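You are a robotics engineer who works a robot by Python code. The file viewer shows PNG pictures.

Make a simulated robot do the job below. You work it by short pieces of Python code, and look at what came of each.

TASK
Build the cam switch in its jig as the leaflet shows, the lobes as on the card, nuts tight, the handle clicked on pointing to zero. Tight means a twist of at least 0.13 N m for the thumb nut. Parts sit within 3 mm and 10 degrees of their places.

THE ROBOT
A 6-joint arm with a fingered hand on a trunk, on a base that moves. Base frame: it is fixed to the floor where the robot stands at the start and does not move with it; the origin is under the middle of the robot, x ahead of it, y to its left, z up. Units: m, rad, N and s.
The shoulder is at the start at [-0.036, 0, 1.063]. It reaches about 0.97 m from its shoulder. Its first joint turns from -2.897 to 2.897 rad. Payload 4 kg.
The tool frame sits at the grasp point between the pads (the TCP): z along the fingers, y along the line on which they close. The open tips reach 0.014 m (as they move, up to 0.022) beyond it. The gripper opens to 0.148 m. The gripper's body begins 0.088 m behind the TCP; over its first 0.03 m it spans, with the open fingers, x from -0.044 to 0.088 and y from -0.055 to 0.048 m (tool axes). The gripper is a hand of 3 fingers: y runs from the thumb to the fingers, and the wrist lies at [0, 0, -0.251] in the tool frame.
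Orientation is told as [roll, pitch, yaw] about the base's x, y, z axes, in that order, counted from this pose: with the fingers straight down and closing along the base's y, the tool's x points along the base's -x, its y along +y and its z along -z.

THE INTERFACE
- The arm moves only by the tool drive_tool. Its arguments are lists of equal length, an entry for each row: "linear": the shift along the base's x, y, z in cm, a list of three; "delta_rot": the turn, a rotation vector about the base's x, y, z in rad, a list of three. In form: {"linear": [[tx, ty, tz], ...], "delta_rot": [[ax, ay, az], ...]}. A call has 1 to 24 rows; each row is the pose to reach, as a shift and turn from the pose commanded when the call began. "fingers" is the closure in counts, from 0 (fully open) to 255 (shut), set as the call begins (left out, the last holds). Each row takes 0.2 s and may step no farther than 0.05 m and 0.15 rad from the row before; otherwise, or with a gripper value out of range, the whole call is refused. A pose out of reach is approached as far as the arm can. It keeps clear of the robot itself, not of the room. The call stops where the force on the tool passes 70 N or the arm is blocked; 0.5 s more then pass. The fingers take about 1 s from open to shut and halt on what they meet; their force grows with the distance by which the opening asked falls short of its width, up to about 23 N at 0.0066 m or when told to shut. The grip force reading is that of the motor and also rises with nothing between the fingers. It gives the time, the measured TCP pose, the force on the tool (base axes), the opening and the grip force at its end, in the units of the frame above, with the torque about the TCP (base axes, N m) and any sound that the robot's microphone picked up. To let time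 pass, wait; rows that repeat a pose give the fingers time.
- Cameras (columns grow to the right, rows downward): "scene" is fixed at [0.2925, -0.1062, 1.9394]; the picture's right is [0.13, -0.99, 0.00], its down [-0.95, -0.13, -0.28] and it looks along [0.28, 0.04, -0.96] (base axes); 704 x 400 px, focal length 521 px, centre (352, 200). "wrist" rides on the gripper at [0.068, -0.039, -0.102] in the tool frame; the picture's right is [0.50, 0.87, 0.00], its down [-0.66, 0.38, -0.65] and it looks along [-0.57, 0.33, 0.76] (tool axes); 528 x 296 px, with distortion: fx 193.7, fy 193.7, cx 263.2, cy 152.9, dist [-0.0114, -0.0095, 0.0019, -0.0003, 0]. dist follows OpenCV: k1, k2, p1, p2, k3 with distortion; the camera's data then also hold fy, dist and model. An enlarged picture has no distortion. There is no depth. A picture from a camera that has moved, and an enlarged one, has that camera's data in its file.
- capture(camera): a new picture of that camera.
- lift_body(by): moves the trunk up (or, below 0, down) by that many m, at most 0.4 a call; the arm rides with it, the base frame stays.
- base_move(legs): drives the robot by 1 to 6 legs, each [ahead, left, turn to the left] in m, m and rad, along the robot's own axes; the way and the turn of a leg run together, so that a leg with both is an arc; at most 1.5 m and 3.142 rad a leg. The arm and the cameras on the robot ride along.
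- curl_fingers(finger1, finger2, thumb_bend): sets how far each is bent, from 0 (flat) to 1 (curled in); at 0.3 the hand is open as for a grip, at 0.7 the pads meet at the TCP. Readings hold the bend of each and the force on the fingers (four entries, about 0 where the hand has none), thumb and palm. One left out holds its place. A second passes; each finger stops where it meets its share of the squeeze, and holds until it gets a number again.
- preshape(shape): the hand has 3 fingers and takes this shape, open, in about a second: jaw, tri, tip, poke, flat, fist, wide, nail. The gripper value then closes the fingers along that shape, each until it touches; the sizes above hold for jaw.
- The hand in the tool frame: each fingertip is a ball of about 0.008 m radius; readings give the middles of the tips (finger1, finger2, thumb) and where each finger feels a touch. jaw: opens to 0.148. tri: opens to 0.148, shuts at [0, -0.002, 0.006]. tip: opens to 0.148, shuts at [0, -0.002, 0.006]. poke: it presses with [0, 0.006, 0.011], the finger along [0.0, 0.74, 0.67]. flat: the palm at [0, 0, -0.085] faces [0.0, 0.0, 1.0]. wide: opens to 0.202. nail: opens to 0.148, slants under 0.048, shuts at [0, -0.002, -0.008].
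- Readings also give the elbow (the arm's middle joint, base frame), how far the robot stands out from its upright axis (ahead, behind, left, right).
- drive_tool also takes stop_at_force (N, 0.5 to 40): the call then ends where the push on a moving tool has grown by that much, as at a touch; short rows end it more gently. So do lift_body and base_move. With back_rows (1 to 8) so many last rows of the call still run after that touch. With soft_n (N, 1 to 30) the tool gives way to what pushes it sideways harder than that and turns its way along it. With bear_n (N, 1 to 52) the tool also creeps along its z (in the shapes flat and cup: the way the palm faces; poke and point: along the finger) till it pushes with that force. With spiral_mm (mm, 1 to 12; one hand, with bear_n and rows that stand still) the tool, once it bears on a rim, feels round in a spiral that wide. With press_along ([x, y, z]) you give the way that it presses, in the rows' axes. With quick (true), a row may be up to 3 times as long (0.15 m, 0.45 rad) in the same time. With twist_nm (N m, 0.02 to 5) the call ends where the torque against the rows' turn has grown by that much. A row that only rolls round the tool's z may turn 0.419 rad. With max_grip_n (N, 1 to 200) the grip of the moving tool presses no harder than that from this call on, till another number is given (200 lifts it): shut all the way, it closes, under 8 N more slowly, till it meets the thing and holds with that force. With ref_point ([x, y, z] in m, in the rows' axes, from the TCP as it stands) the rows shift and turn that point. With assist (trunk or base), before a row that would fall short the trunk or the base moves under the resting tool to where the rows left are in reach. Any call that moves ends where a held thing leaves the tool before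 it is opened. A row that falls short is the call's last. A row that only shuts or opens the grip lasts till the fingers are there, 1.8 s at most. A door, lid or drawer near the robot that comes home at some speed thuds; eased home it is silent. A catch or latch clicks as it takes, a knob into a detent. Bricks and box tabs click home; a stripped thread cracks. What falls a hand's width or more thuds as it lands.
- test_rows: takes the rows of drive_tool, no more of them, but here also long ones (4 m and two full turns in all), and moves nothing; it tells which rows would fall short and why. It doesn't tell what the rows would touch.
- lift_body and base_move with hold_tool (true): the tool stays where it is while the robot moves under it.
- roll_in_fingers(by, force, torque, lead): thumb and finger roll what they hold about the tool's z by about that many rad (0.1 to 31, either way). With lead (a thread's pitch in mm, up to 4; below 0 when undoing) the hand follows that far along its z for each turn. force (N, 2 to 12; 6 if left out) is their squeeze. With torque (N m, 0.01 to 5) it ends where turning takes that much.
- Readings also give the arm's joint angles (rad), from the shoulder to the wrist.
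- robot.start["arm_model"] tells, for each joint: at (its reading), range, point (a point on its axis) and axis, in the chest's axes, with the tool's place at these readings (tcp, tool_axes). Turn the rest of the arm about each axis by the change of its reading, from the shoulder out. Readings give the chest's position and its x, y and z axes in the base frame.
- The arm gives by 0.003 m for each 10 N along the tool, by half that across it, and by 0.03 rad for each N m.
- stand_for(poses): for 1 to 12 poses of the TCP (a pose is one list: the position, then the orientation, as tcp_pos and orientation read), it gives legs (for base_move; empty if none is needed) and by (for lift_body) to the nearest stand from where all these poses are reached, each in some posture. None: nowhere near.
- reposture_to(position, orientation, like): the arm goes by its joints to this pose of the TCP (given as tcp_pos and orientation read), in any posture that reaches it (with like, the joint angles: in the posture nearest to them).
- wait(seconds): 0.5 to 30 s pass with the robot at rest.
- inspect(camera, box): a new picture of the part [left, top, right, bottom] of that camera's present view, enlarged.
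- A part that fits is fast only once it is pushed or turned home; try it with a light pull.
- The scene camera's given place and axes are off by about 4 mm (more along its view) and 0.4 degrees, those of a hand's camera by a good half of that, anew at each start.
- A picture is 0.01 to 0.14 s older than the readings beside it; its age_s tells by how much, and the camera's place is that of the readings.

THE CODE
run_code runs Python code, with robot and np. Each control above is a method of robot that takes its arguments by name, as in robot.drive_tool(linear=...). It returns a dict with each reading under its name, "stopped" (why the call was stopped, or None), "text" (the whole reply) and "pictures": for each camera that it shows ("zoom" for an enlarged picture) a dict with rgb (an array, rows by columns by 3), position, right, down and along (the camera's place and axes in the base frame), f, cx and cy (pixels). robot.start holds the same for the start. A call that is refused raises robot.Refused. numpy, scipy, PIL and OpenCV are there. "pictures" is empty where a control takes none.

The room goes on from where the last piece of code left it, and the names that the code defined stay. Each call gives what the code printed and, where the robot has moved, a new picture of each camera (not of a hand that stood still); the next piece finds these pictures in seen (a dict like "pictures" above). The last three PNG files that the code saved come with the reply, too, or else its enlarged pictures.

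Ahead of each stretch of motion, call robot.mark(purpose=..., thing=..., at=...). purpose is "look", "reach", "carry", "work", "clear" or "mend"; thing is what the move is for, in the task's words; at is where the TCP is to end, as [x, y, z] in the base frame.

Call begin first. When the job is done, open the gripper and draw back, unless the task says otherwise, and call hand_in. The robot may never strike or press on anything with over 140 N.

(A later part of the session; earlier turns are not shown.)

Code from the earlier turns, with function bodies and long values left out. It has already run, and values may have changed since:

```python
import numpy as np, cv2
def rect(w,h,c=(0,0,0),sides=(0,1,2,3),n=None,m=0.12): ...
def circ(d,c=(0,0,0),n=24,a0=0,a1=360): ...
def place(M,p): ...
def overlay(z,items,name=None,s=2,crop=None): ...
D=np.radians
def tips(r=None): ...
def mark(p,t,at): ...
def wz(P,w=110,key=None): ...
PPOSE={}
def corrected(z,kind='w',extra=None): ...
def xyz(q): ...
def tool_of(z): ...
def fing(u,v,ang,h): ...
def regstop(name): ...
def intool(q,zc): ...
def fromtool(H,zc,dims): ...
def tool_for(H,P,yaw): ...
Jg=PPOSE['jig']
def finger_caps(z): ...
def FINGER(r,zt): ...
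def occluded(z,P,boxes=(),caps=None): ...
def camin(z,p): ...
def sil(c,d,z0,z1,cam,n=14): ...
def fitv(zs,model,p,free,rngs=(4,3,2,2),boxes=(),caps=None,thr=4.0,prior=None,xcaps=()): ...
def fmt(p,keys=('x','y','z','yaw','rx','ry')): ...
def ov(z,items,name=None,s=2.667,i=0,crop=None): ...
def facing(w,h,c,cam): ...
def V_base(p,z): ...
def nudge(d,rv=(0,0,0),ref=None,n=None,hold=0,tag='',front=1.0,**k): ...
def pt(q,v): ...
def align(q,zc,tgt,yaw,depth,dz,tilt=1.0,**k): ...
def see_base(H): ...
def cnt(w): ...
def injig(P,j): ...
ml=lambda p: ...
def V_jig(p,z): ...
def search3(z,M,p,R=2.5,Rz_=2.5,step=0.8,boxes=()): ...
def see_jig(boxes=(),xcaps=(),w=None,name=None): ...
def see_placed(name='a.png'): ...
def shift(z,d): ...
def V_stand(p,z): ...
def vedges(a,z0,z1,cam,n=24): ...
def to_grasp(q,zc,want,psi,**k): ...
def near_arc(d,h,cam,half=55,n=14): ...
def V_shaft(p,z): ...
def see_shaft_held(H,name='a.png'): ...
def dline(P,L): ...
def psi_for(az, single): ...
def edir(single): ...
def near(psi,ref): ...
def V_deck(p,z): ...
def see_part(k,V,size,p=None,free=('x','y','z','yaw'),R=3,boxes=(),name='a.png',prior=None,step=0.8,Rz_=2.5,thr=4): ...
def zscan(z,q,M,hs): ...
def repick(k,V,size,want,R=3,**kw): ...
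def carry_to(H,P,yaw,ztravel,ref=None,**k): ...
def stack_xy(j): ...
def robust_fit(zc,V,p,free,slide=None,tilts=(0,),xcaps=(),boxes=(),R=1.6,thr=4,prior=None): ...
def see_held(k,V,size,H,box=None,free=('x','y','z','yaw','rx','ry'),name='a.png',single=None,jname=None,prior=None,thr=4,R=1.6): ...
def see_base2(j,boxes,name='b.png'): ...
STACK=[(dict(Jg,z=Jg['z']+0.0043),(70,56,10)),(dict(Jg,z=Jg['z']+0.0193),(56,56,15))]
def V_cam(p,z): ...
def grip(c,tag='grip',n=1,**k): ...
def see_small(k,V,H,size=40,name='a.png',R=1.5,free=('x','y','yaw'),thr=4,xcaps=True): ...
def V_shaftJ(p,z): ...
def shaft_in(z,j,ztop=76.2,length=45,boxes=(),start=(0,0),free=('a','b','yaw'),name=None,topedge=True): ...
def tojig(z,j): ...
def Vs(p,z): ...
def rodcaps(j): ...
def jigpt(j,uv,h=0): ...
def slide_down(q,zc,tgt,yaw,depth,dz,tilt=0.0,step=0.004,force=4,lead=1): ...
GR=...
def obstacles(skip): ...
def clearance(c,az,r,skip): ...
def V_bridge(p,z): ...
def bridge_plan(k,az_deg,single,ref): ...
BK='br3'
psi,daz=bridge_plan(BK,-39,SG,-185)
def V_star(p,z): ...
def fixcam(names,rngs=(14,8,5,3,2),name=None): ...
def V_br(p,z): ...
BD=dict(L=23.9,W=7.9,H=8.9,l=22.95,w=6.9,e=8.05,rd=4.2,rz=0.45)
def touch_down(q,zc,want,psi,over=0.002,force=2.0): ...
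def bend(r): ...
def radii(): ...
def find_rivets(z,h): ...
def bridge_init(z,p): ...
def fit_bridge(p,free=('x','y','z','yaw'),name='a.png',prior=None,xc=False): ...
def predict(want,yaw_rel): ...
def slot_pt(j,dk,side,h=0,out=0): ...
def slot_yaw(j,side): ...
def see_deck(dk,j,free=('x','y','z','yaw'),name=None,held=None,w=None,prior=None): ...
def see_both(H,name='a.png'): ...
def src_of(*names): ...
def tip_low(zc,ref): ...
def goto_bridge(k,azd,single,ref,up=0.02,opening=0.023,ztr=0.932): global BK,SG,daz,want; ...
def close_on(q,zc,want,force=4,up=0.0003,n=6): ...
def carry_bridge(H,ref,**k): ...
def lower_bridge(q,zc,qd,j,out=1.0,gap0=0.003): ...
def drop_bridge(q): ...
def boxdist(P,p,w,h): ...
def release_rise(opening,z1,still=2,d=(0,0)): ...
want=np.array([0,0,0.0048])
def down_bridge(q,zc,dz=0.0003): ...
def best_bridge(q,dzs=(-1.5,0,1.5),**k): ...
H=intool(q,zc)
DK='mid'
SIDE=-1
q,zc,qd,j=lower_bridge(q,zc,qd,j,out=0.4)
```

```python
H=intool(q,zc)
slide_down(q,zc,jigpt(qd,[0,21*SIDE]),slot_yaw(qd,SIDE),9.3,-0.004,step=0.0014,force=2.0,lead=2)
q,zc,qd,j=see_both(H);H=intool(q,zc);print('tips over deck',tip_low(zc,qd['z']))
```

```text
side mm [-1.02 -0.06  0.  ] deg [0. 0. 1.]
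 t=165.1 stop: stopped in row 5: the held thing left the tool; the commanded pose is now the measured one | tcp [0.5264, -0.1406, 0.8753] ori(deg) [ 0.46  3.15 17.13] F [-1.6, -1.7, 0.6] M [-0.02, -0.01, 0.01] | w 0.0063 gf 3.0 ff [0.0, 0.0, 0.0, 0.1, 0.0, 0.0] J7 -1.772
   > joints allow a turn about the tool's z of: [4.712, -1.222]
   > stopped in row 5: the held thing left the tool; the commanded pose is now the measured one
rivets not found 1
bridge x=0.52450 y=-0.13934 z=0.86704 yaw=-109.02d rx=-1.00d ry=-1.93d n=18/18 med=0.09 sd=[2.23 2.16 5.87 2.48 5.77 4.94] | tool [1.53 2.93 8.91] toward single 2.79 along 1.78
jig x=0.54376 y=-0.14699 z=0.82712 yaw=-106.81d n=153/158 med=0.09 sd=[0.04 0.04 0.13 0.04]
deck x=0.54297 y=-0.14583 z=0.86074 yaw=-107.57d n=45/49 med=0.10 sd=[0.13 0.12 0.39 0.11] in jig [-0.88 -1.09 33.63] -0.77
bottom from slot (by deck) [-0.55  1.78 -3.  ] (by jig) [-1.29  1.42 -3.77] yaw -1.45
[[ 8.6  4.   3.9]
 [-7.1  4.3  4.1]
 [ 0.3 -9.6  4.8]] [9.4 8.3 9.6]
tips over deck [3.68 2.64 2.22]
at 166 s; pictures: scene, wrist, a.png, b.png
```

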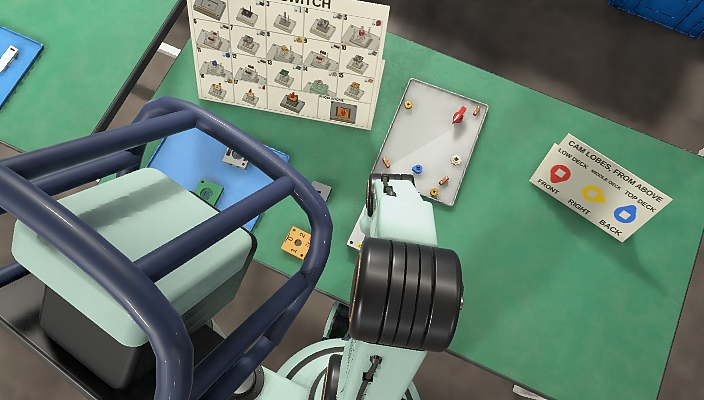

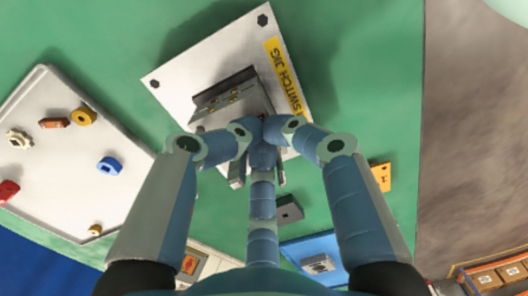

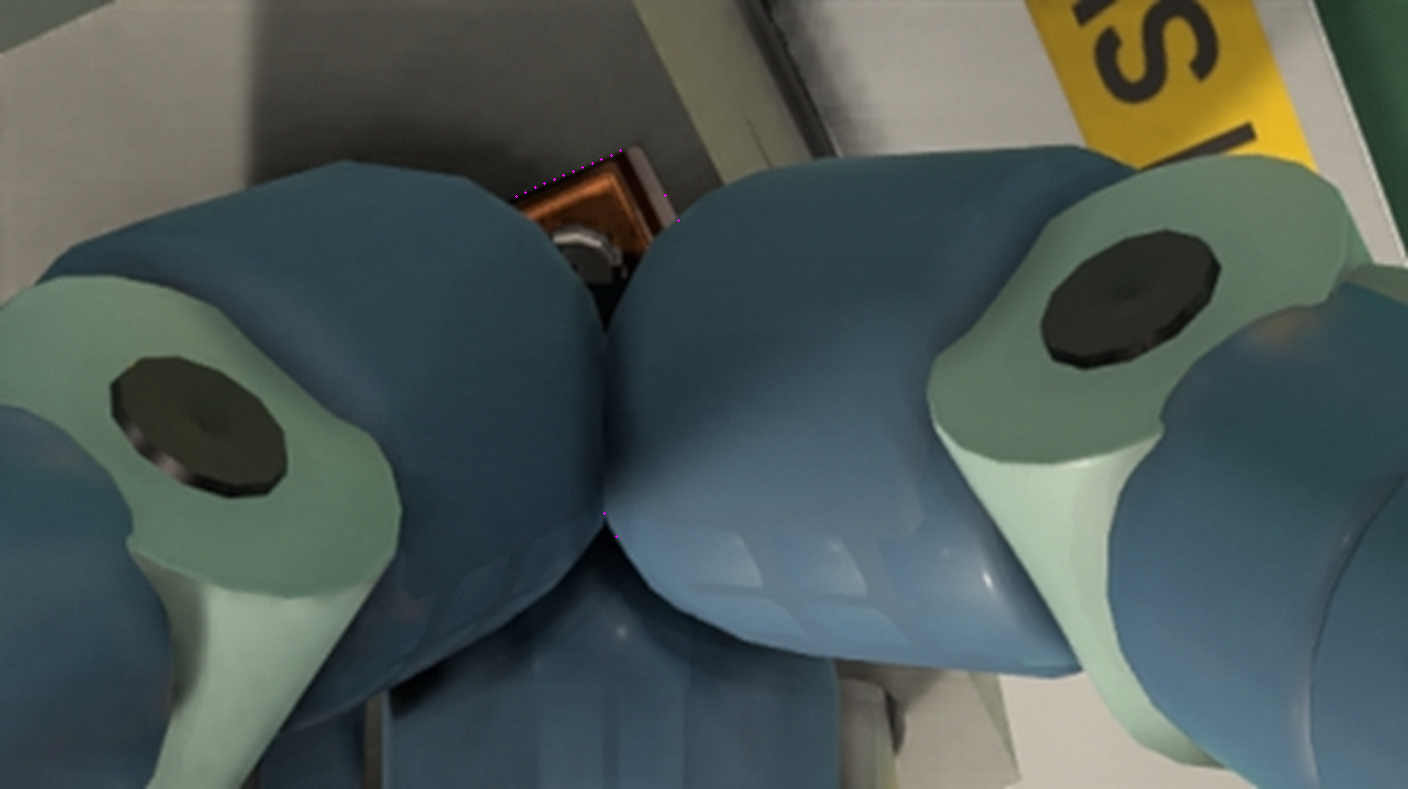

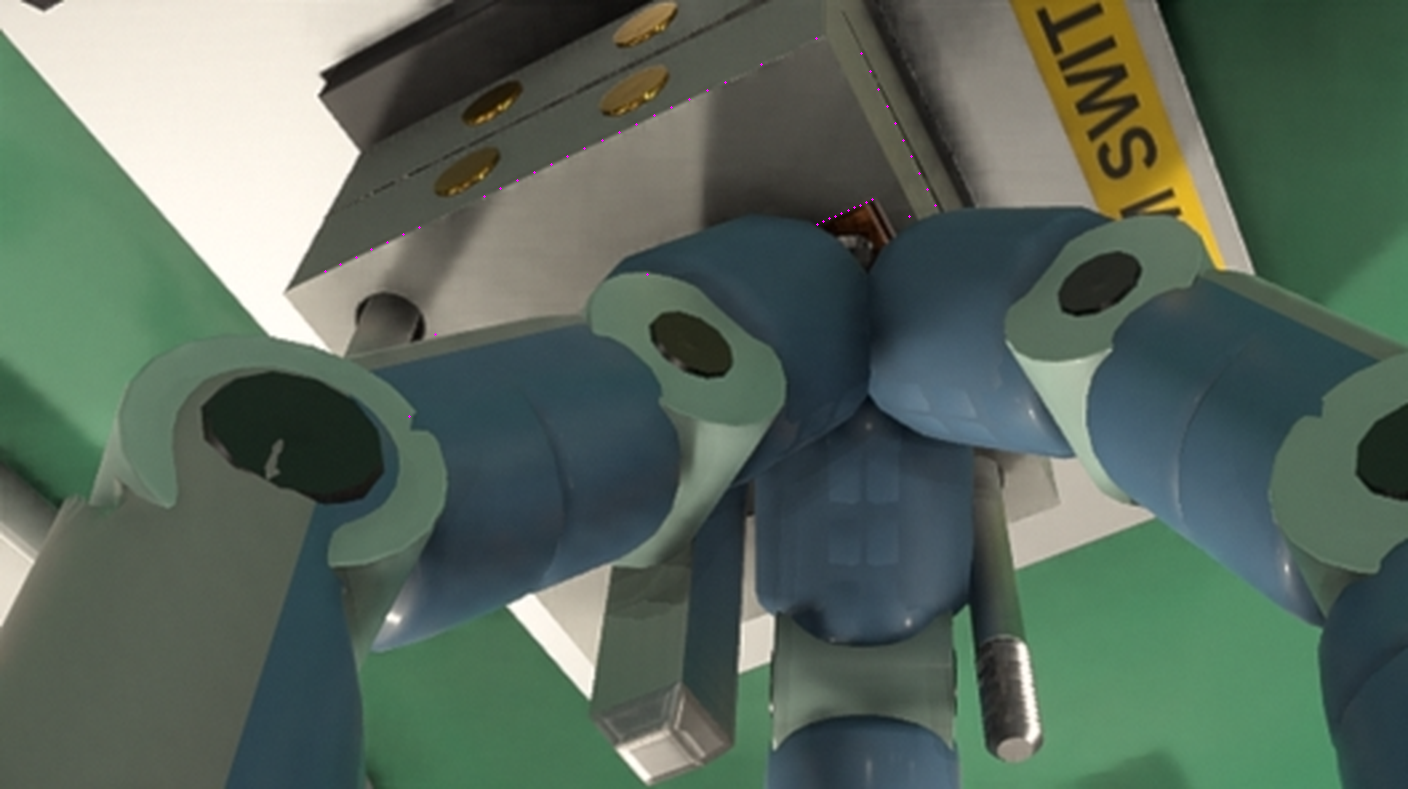

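```python
P=jigpt(qd,[0,21*SIDE]);drop_bridge(dict(q,x=P[0],y=P[1],z=P[2]+0.004))
def seated(name='b.png'):
    j,zJ=see_jig(STACK,rodcaps(Jg));qd,zd=see_deck(DK,j,prior={'z':0.0005})
    P=jigpt(qd,[0,21*SIDE],-0.5);p=dict(BD,x=P[0],y=P[1],z=P[2],yaw=slot_yaw(qd,SIDE),rx=0,ry=0)
    zc=corrected(wz(P,88));V=lambda p,z:np.vstack([circ(p['rd'],(p['e'],0,p['rz']),20),circ(p['rd'],(-p['e'],0,p['rz']),20),rect(p['l'],p['w'],n=14)])
    b=fitv(zc,V,search3(zc,V(p,zc),p,R=0.6,Rz_=2.4,step=0.3),('x','y','z','yaw'),rngs=(4,3,2),xcaps=rodcaps(j));ov(zc,[(V,b)],name,s=2)
    print('seated',fmt(b),injig(xyz(b),qd)-[0,21*SIDE,0]);return b
b_=seated()
```

```text
open t=167.1 stop: None | tcp [0.5264, -0.1419, 0.8769] ori(deg) [ 0.52  2.98 17.25] F [0.2, 0.0, -1.3] M [-0.02, -0.02, 0.01] | w 0.018 gf 0.1 ff [0.0, 0.1, 0.0, 0.0, 0.0, 0.1] J7 -1.773
   > joints allow a turn about the tool's z of: [4.712, -1.222]
[[ 14.    7.6   5.4]
 [-13.7   7.3   6.2]
 [ -0.1 -17.2   6.2]] [15.9 15.5 17.2]
jig x=0.54310 y=-0.14739 z=0.82712 yaw=-106.90d n=151/155 med=0.09 sd=[0.04 0.04 0.13 0.05]
deck x=0.54305 y=-0.14663 z=0.86112 yaw=-107.52d n=61/67 med=0.12 sd=[0.08 0.07 0.17 0.08] in jig [-0.71 -0.27 34.  ] -0.62
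seated x=0.52495 y=-0.13982 z=0.85786 yaw=-107.54d rx=0.00d ry=0.00d n=81/84 med=0.24 sd=[0.08 0.09 0.18 0.16] [-1.05  1.69 -3.26]
at 167 s; pictures: scene, wrist, a.png, b.png
```

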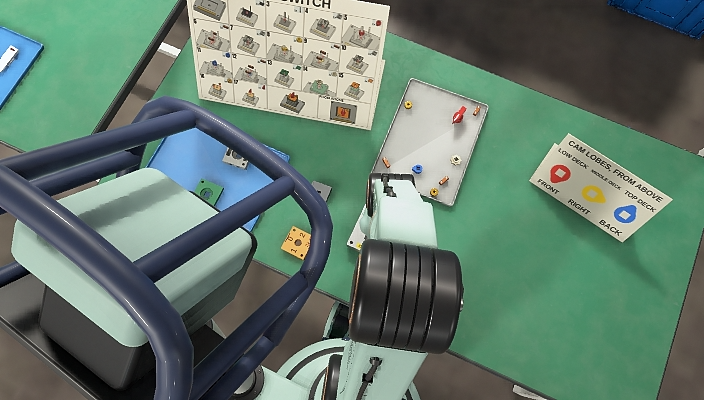

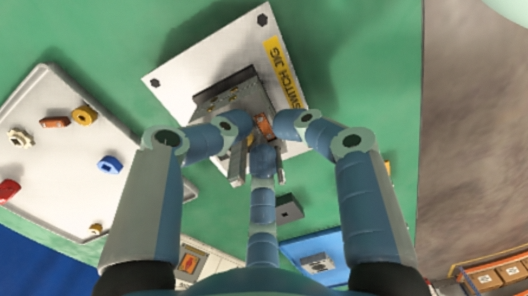

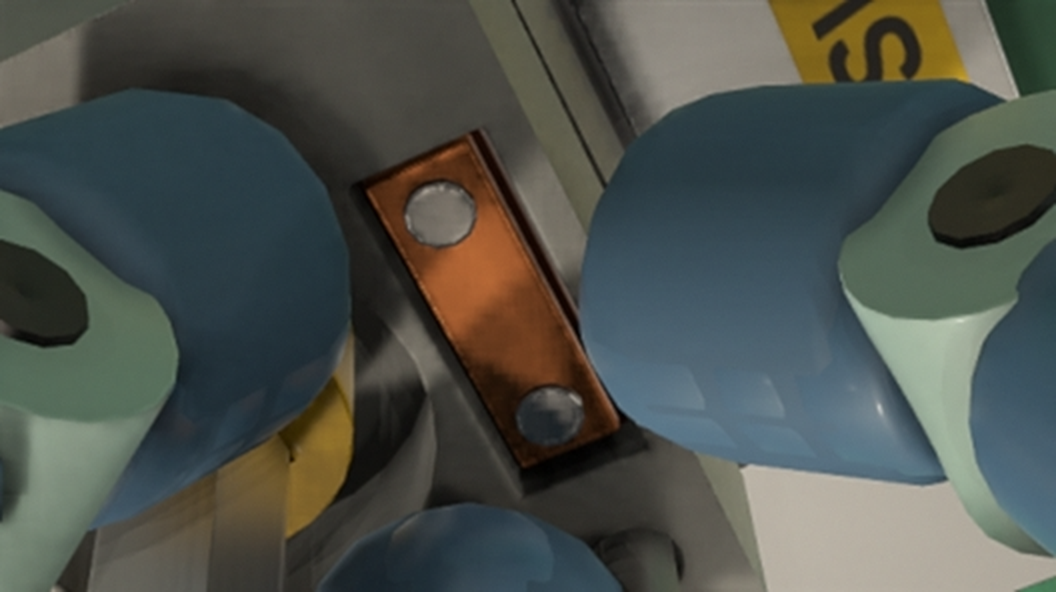

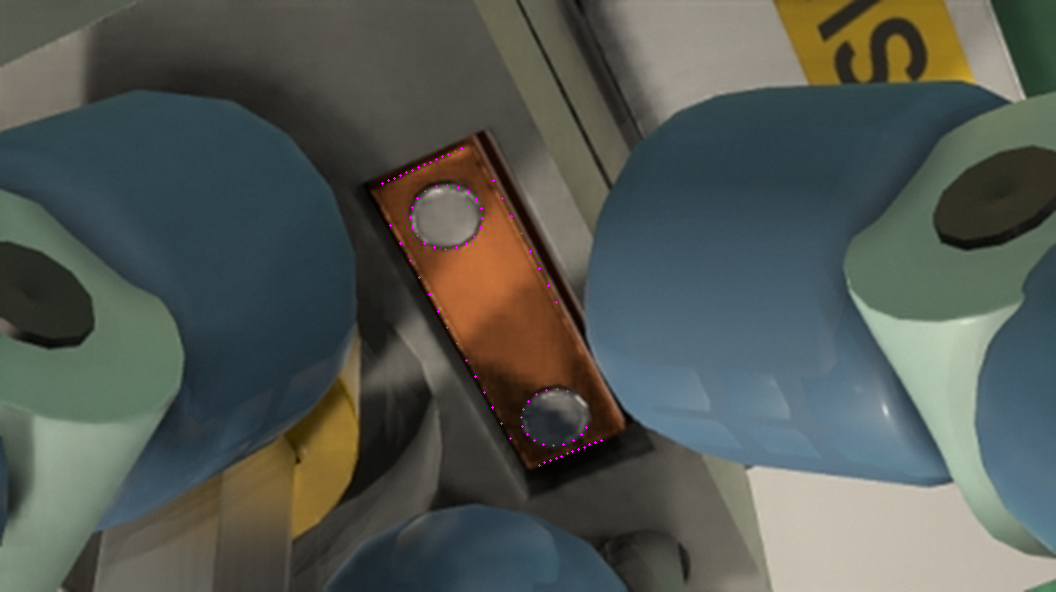

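```python
CURPSI=17
PPOSE['br1'].update(x=0.7148,y=-0.1323,yaw=D(-144.4))
goto_bridge('br1',126,'f1',-24,opening=0.0215)
q,zc=fit_bridge(PPOSE[BK],free=('x','y','z','yaw'))
z=corrected(wz(xyz(q)+[-0.01,0.015,0],170));L=GR['left']
Rt,Ot=tool_of(z);e=q['yaw']+daz;F1=xyz(q)+np.array([np.cos(e),np.sin(e),0])*0.0144
overlay(z,[np.linspace(L[0],L[1],120),place(circ(16,(0,0,-1.5),40),dict(x=F1[0],y=F1[1],z=F1[2],yaw=0))[0]],'b.png',s=2.667);print(dline(F1,L),tips(),radii())
```

```text
[ 0.7179 -0.1363  0.8183] -24.400000000000027
 t=169.7 stop: None | tcp [0.7179, -0.1333, 0.8372] ori(deg) [ -0.11   0.17 -24.41] F [0.4, 0.4, 0.5] M [-0.05, -0.02, 0.01] | w 0.0219 gf 0.0 ff [0.1, 0.0, 0.0, 0.0, 0.0, 0.0] J7 -1.072
   > joints allow a turn about the tool's z of: [4.014, -1.92]
bridge x=0.71413 y=-0.13264 z=0.81262 yaw=-144.66d n=61/77 med=0.22 sd=[0.09 0.02 0.16 0.16] | tool [ 4.33  0.85 24.07] toward single 4.18 along -1.43
12.869727171124925 [[ 16.2  10.3   6.1]
 [-16.3  10.3   5.6]
 [ -0.3 -19.    6.1]] [19.2 19.3 19. ]
at 170 s; pictures: scene, wrist, a.png, b.png
```

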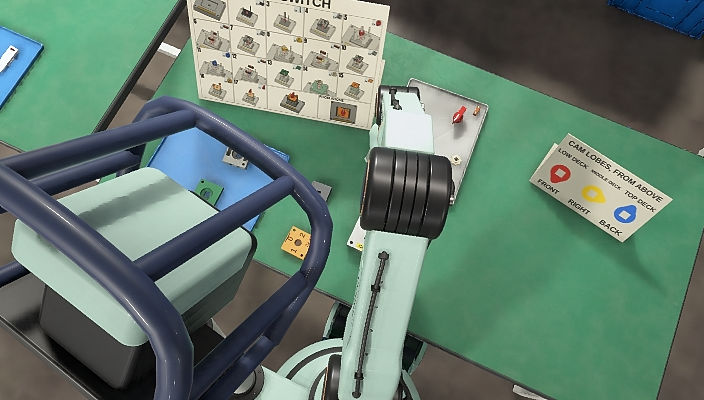

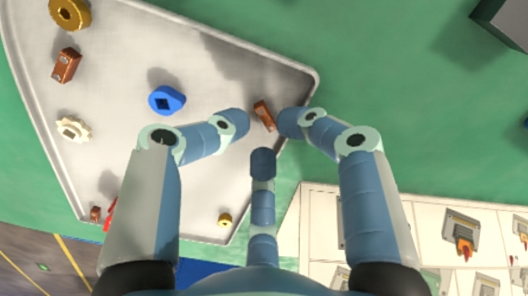

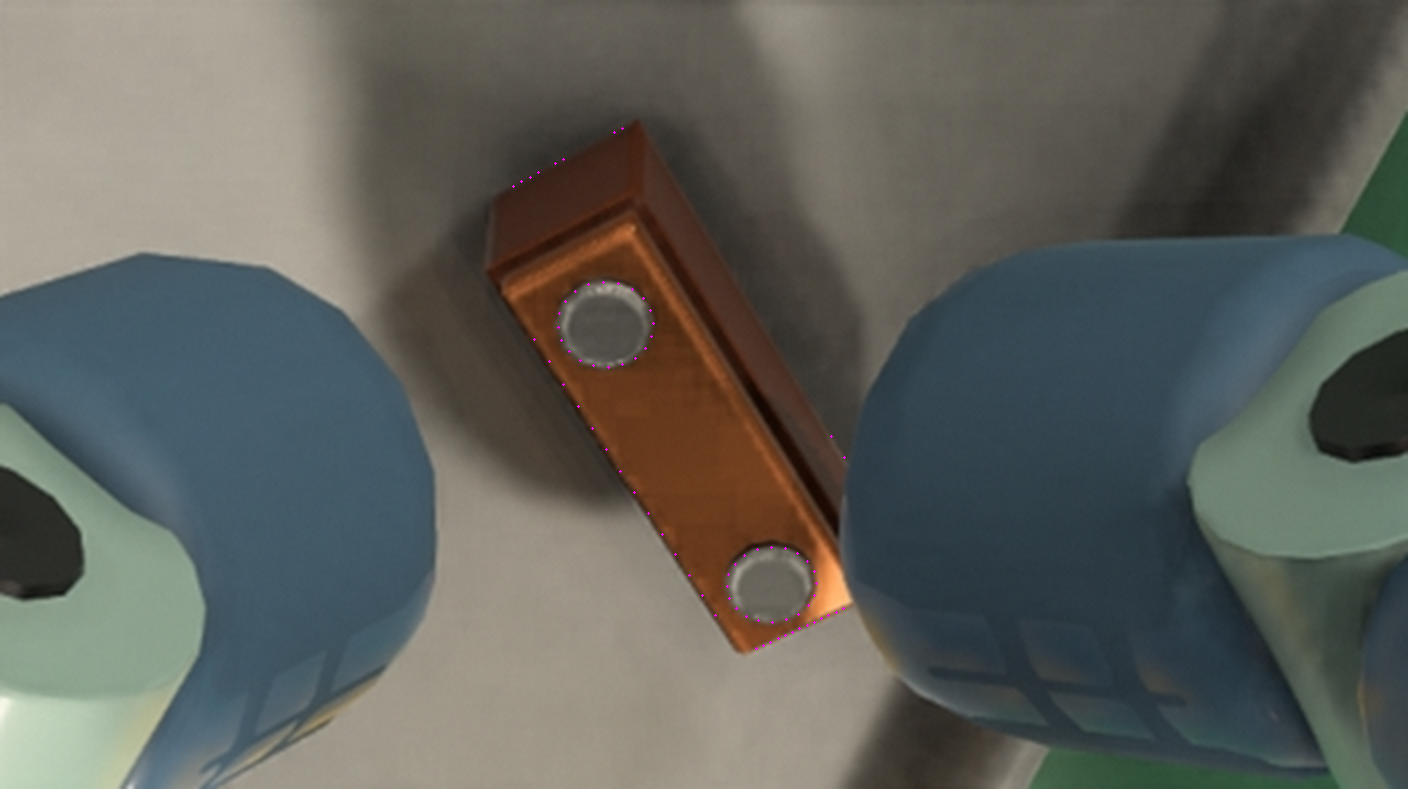

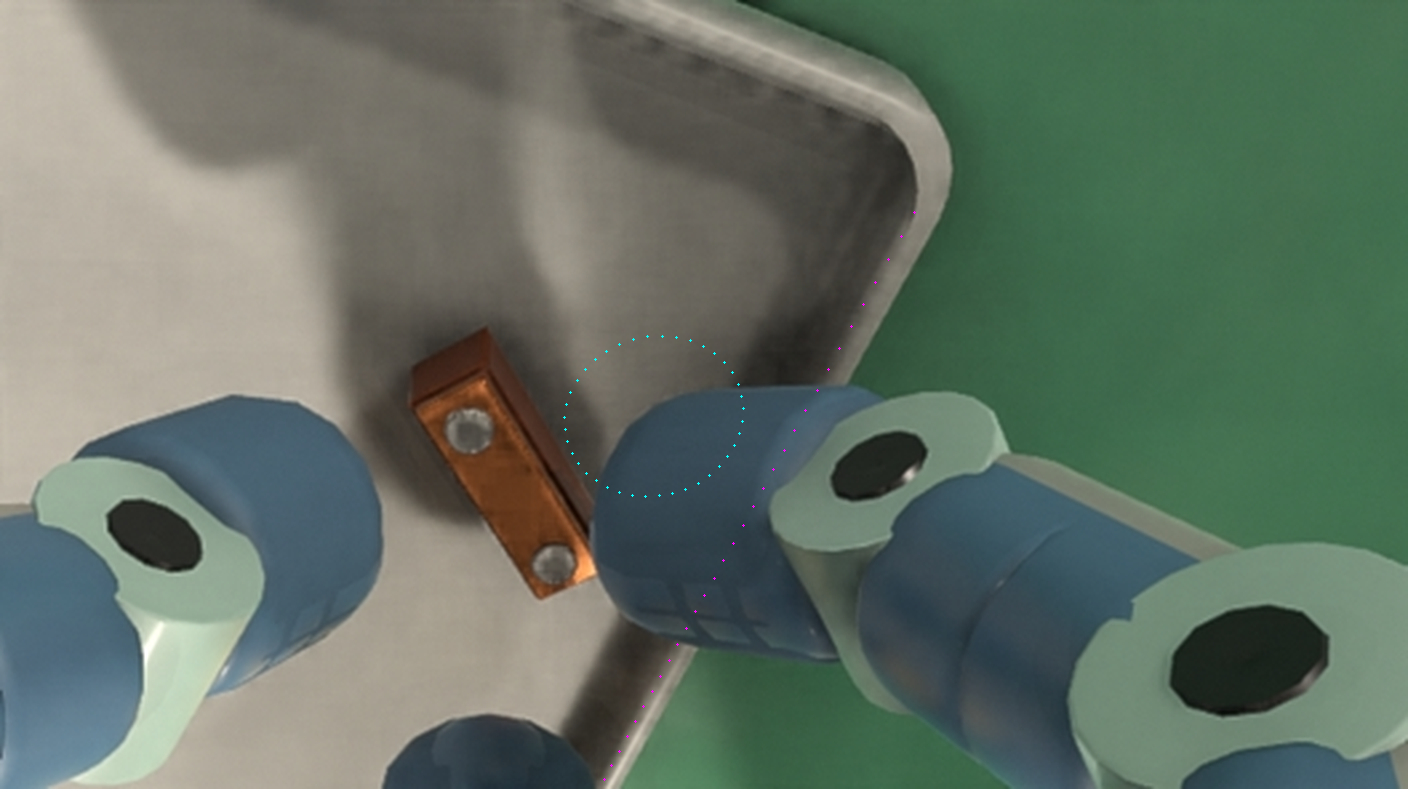

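```python
q,zc=down_bridge(q,zc,-0.0005)
```

```text
nudge mm [ -0.65  -1.49 -17.76] deg [ 0.    0.   -0.35]
 t=171.1 stop: None | tcp [0.7163, -0.1352, 0.82] ori(deg) [ -0.23   0.11 -24.92] F [1.3, 0.5, 1.0] M [0.03, 0.04, -0.04] | w 0.0219 gf 0.1 ff [0.1, 0.1, 0.0, 0.1, 0.1, 0.1] J7 -1.065
   > joints allow a turn about the tool's z of: [4.014, -1.92]
bridge x=0.71419 y=-0.13179 z=0.81249 yaw=-143.99d n=58/76 med=0.27 sd=[0.17 0.04 0.23 0.17] | tool [3.86 3.26 6.82] toward single 4.97 along 0.89
want [4.4239 2.35   6.8   ] 0.9378825123177577
[[ 16.4   8.8   6.2]
 [-16.3  10.3   5.6]
 [ -0.3 -19.    6.1]]
at 171 s; pictures: scene, wrist, a.png
```

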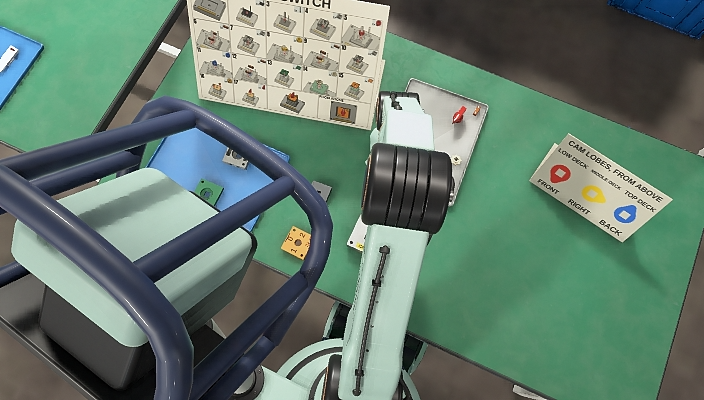

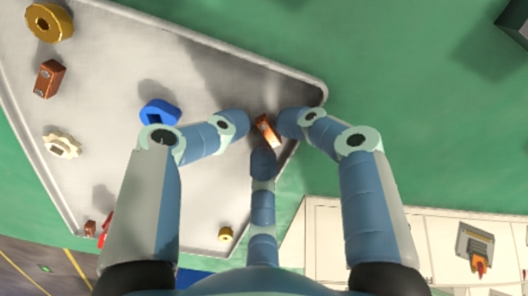

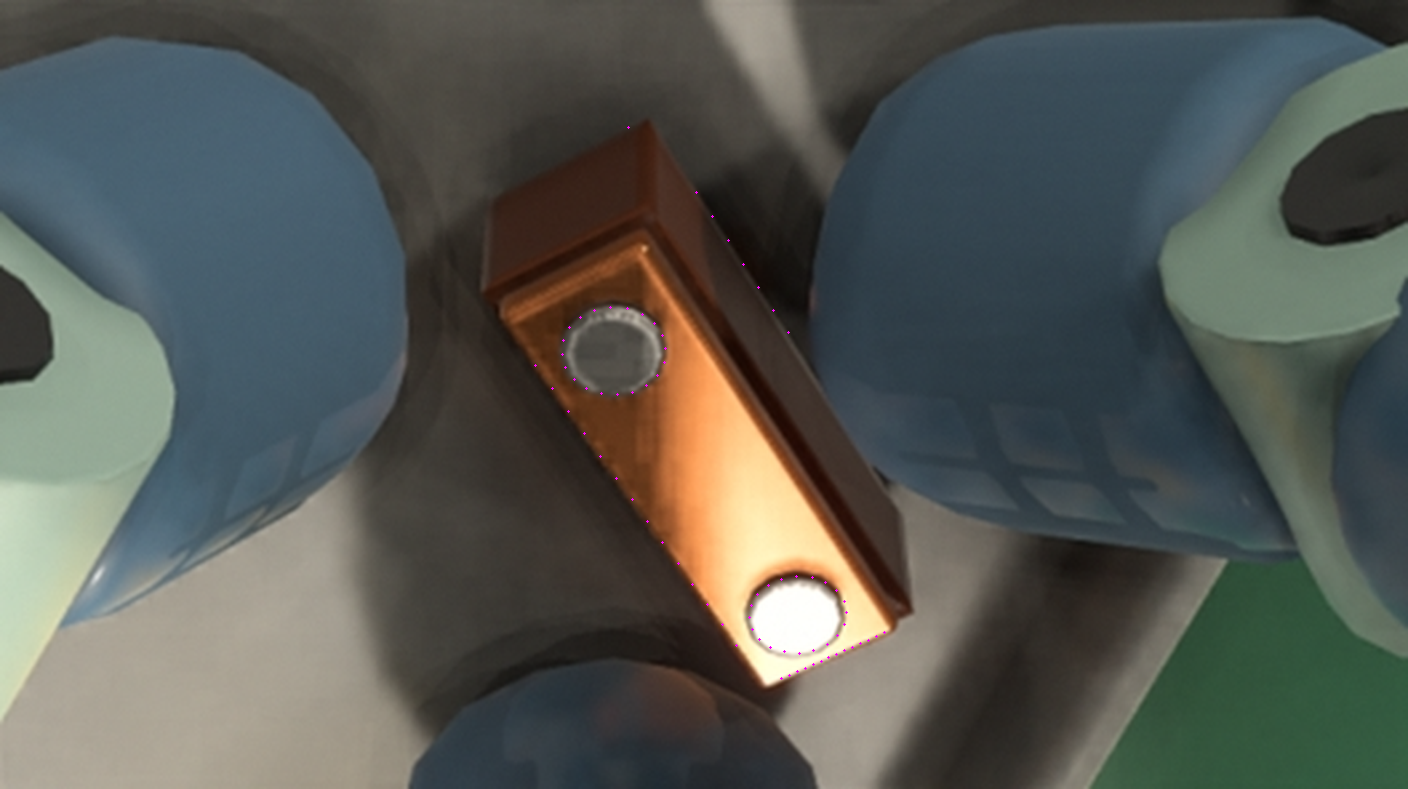

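```python
H=close_on(q,zc,want+[-0.0001,0.0002,0],up=-0.0005)
q,zc=fit_bridge(H,free=('x','y','z','yaw','rx','ry'),prior={'rx':0.1,'ry':0.1})
```

```text
shift [ 0.7138  0.4476 -0.5   ]
grip t=173.1 stop: None | tcp [0.7182, -0.1357, 0.8181] ori(deg) [ -0.23   0.   -24.92] F [0.3, 0.8, 1.3] M [0.04, -0.02, 0.01] | w 0.013 gf 4.2 ff [4.6, 2.3, 0.0, 0.0, 2.1, 0.0] J7 -1.065
   > mean force: [0.12, 0.16, 1.18]
   > touch: [[0.0067, 0.0037, 0.0075], [-0.0052, 0.0079, 0.0066], [0.0053, -0.0102, 0.0074]]
   > joints allow a turn about the tool's z of: [4.014, -1.92]
[[ 12.1   7.5   6.1]
 [ -9.6   5.3   4.7]
 [ -0.6 -12.8   5.3]] [14.2 11.  12.8]
bridge x=0.71547 y=-0.13281 z=0.81345 yaw=-145.07d rx=0.65d ry=0.40d n=51/63 med=0.32 sd=[0.24 0.04 0.34 0.23 0.41 0.3 ] | tool [2.8  2.81 6.59] toward single 3.83 along 1.03
at 173 s; pictures: scene, wrist, a.png
```

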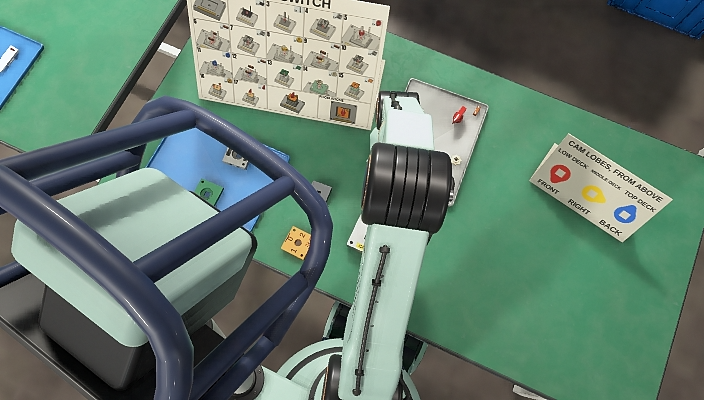

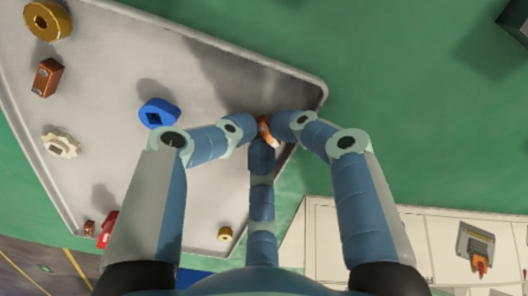

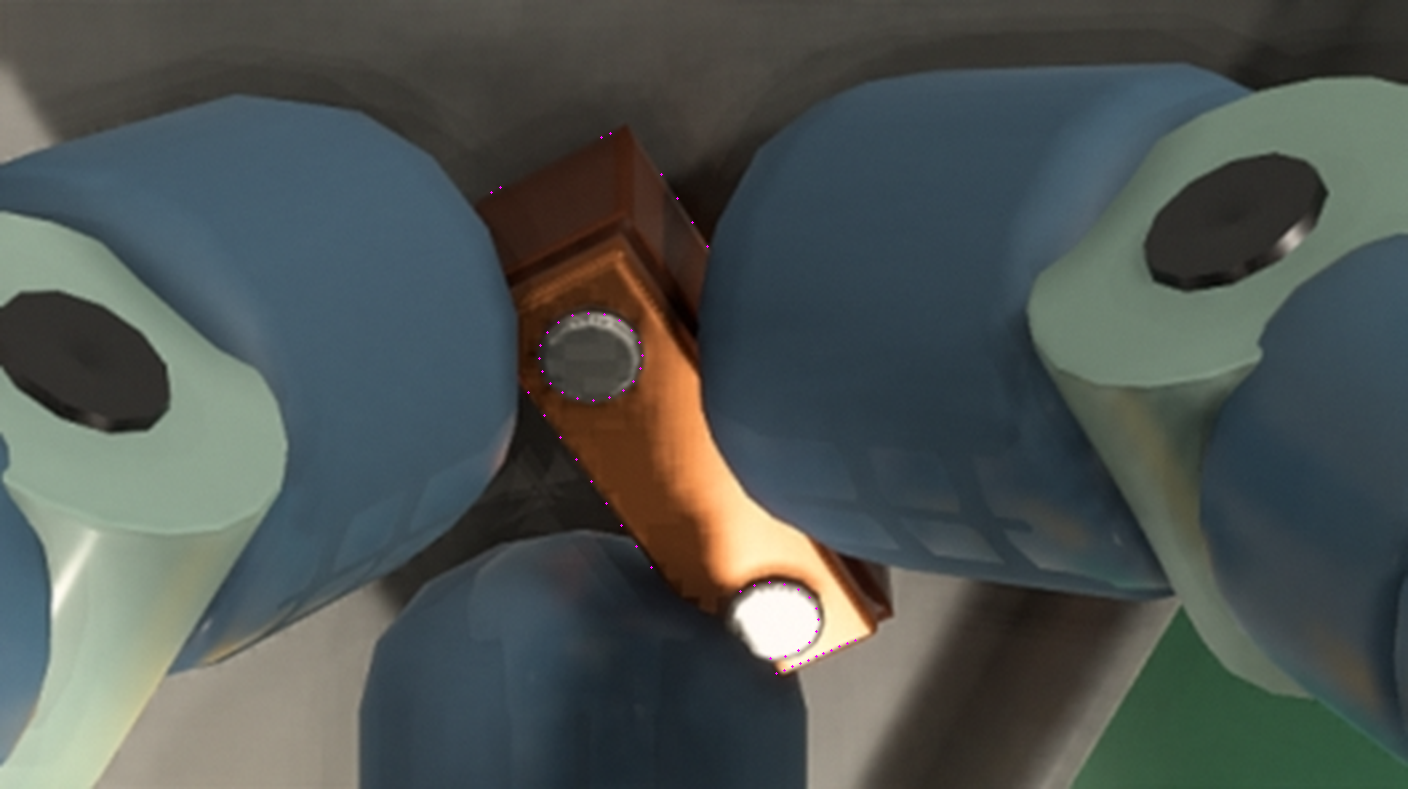

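```python
H=intool(q,zc);DK='mid';SIDE=1
mark('carry','contact bridge',slot_pt(Jg,DK,SIDE,15))
nudge([0,0,0.010],n=2);print(tips(),radii())
q,zc=fit_bridge(H,free=('x','y','z','yaw','rx','ry'),prior={'rx':0.1,'ry':0.1})
```

```text
nudge mm [ 0.  0. 10.] deg [0. 0. 0.]
 t=173.8 stop: None | tcp [0.7183, -0.1355, 0.8279] ori(deg) [ -0.23   0.11 -24.92] F [0.5, -0.2, -0.6] M [-0.01, -0.01, -0.02] | w 0.0131 gf 4.4 ff [3.7, 2.1, 0.0, 0.1, 1.7, 0.1] J7 -1.066
   > touch: [[0.007, 0.0041, 0.0071], [-0.005, 0.0069, 0.0074], [0.0049, -0.0099, 0.0056]]
   > joints allow a turn about the tool's z of: [4.014, -1.92]
[[ 12.1   7.5   6.1]
 [-10.2   4.2   4.7]
 [ -0.6 -12.8   5.3]] [14.2 10.9 12.8]
bridge x=0.71833 y=-0.13261 z=0.82057 yaw=-144.66d rx=0.82d ry=-0.94d n=67/72 med=0.18 sd=[0.1  0.02 0.15 0.23 0.33 0.23] | tool [2.35 2.84 7.79] toward single 3.45 along 1.29
at 174 s; pictures: scene, wrist, a.png
```

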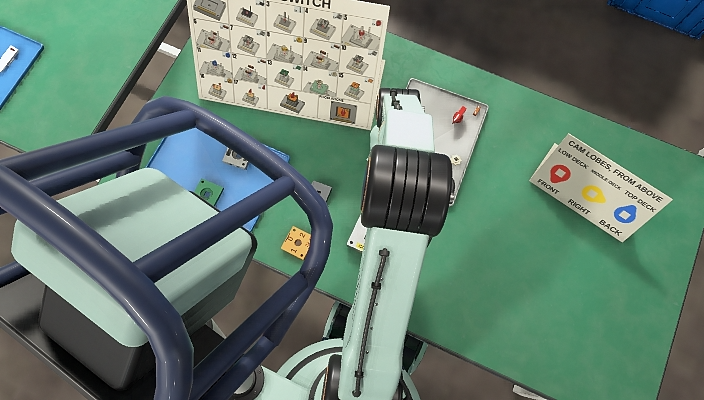

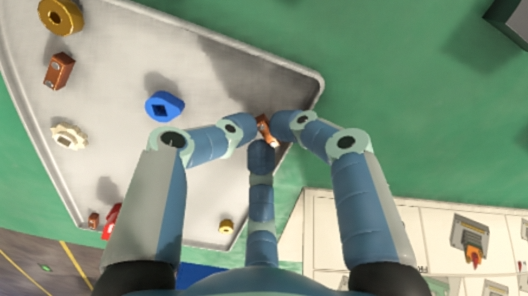

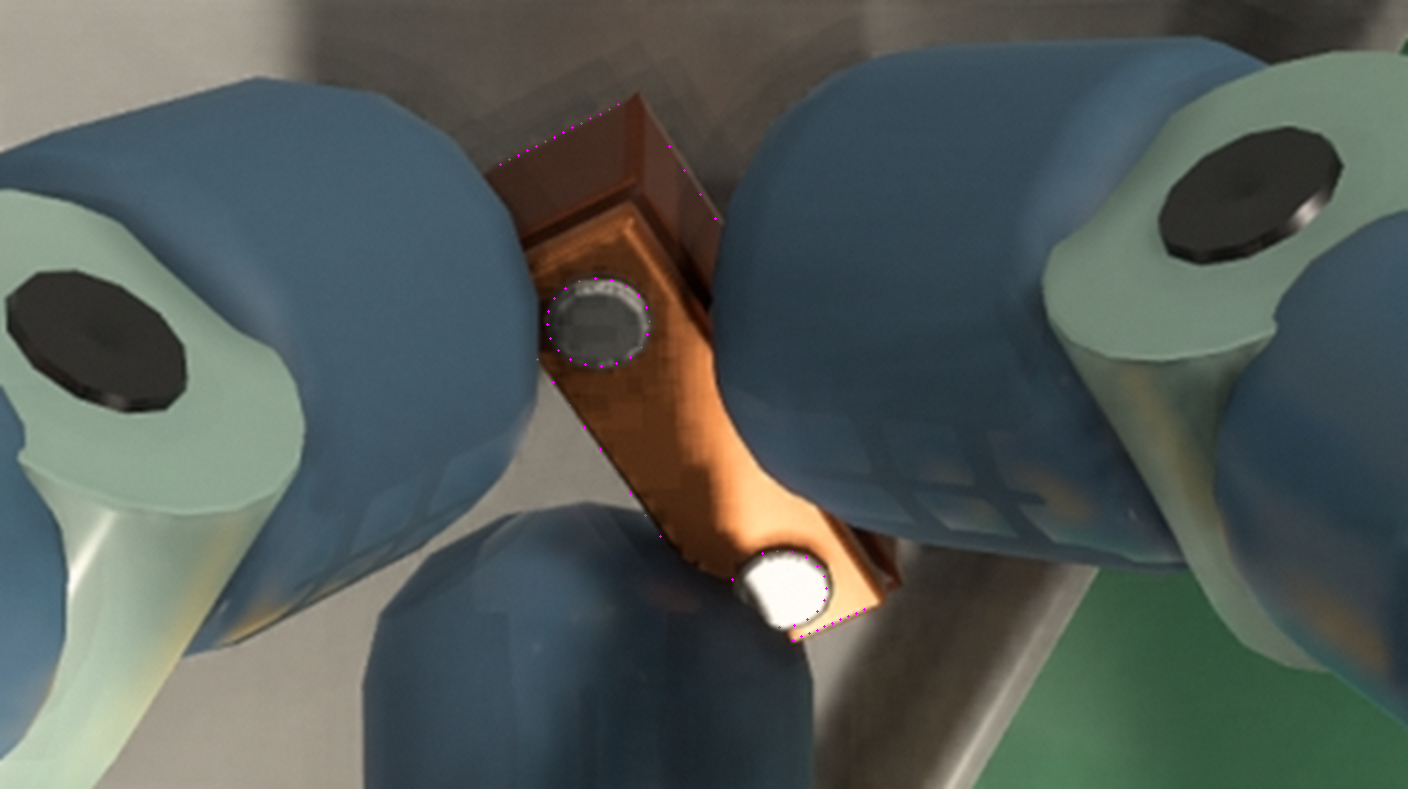

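```python
H=intool(q,zc)
q,zc,qd,j=carry_bridge(H,-167,max_grip_n=2.6,w=0.15)
```

```text
to [ 0.561  -0.1507  0.9293] -166.92439354530956
Traceback (most recent call last):
  File "code130", line 2, in <module>
    q,zc,qd,j=carry_bridge(H,-167,max_grip_n=2.6,w=0.15)
              ~~~~~~~~~~~~^^^^^^^^^^^^^^^^^^^^^^^^^^^^^^
  File "code97", line 5, in carry_bridge
    carry_to(Hl,[tg[0],tg[1],0.9215],slot_yaw(Jg,SIDE),0.932,rad=0.05,ref=D(ref),**k)
    ~~~~~~~~^^^^^^^^^^^^^^^^^^^^^^^^^^^^^^^^^^^^^^^^^^^^^^^^^^^^^^^^^^^^^^^^^^^^^^^^^
  File "code53", line 7, in carry_to
    return go(pts,dyaw=psi-yawof(),level=True,**k)
Refused: row 6 steps farther than a row can; nothing moved
at 174 s; pictures: scene, wrist
```

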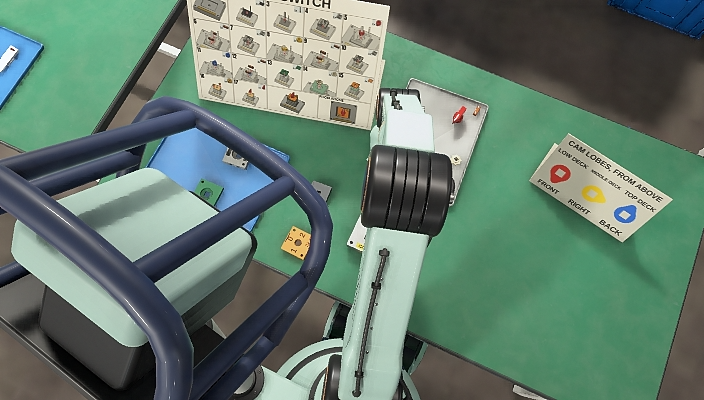

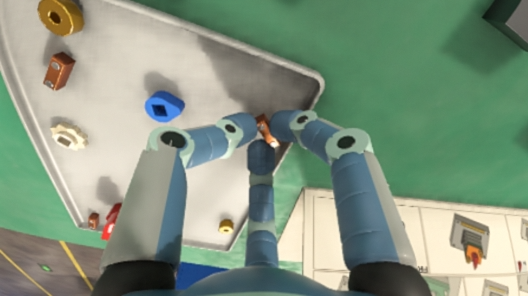

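```python
q,zc,qd,j=carry_bridge(H,-167,max_grip_n=2.6,yspan=(0.0,0.98),w=0.142)
```

```text
to [ 0.561  -0.1507  0.9293] -166.92439354530956
 t=178.3 stop: None | tcp [0.56, -0.1506, 0.9294] ori(deg) [   0.17   -0.34 -166.79] F [0.7, 0.5, -0.3] M [0.0, 0.02, -0.03] | w 0.0123 gf 2.8 ff [2.4, 1.2, 0.0, 0.0, 1.2, 0.0] J7 1.372
   > touch: [[0.0075, 0.0044, 0.0068], [-0.0049, 0.0074, 0.006], [0.0049, -0.0099, 0.0072]]
   > joints allow a turn about the tool's z of: [1.571, -4.363]
bridge x=0.56417 y=-0.15271 z=0.92380 yaw=72.14d rx=-1.23d ry=1.76d n=76/78 med=0.11 sd=[0.06 0.05 0.11 0.16 0.19 0.29] | tool [3.1  2.45 6.48] toward single 3.91 along 0.57
jig x=0.54525 y=-0.14627 z=0.82581 yaw=-106.94d n=148/154 med=0.10 sd=[0.05 0.03 0.17 0.04]
in jig [ 0.65 19.98 97.99] -0.9131017163003701
[[ 12.1   7.5   6.1]
 [-11.    4.5   4. ]
 [ -0.6 -12.8   5.3]] [14.2 11.8 12.8]
deck x=0.54366 y=-0.14479 z=0.85948 yaw=-107.55d n=94/115 med=0.16 sd=[0.07 0.05 0.21 0.06] in jig [-0.95 -1.95 33.66] -0.6
at 178 s; pictures: scene, wrist, a.png, b.png
```

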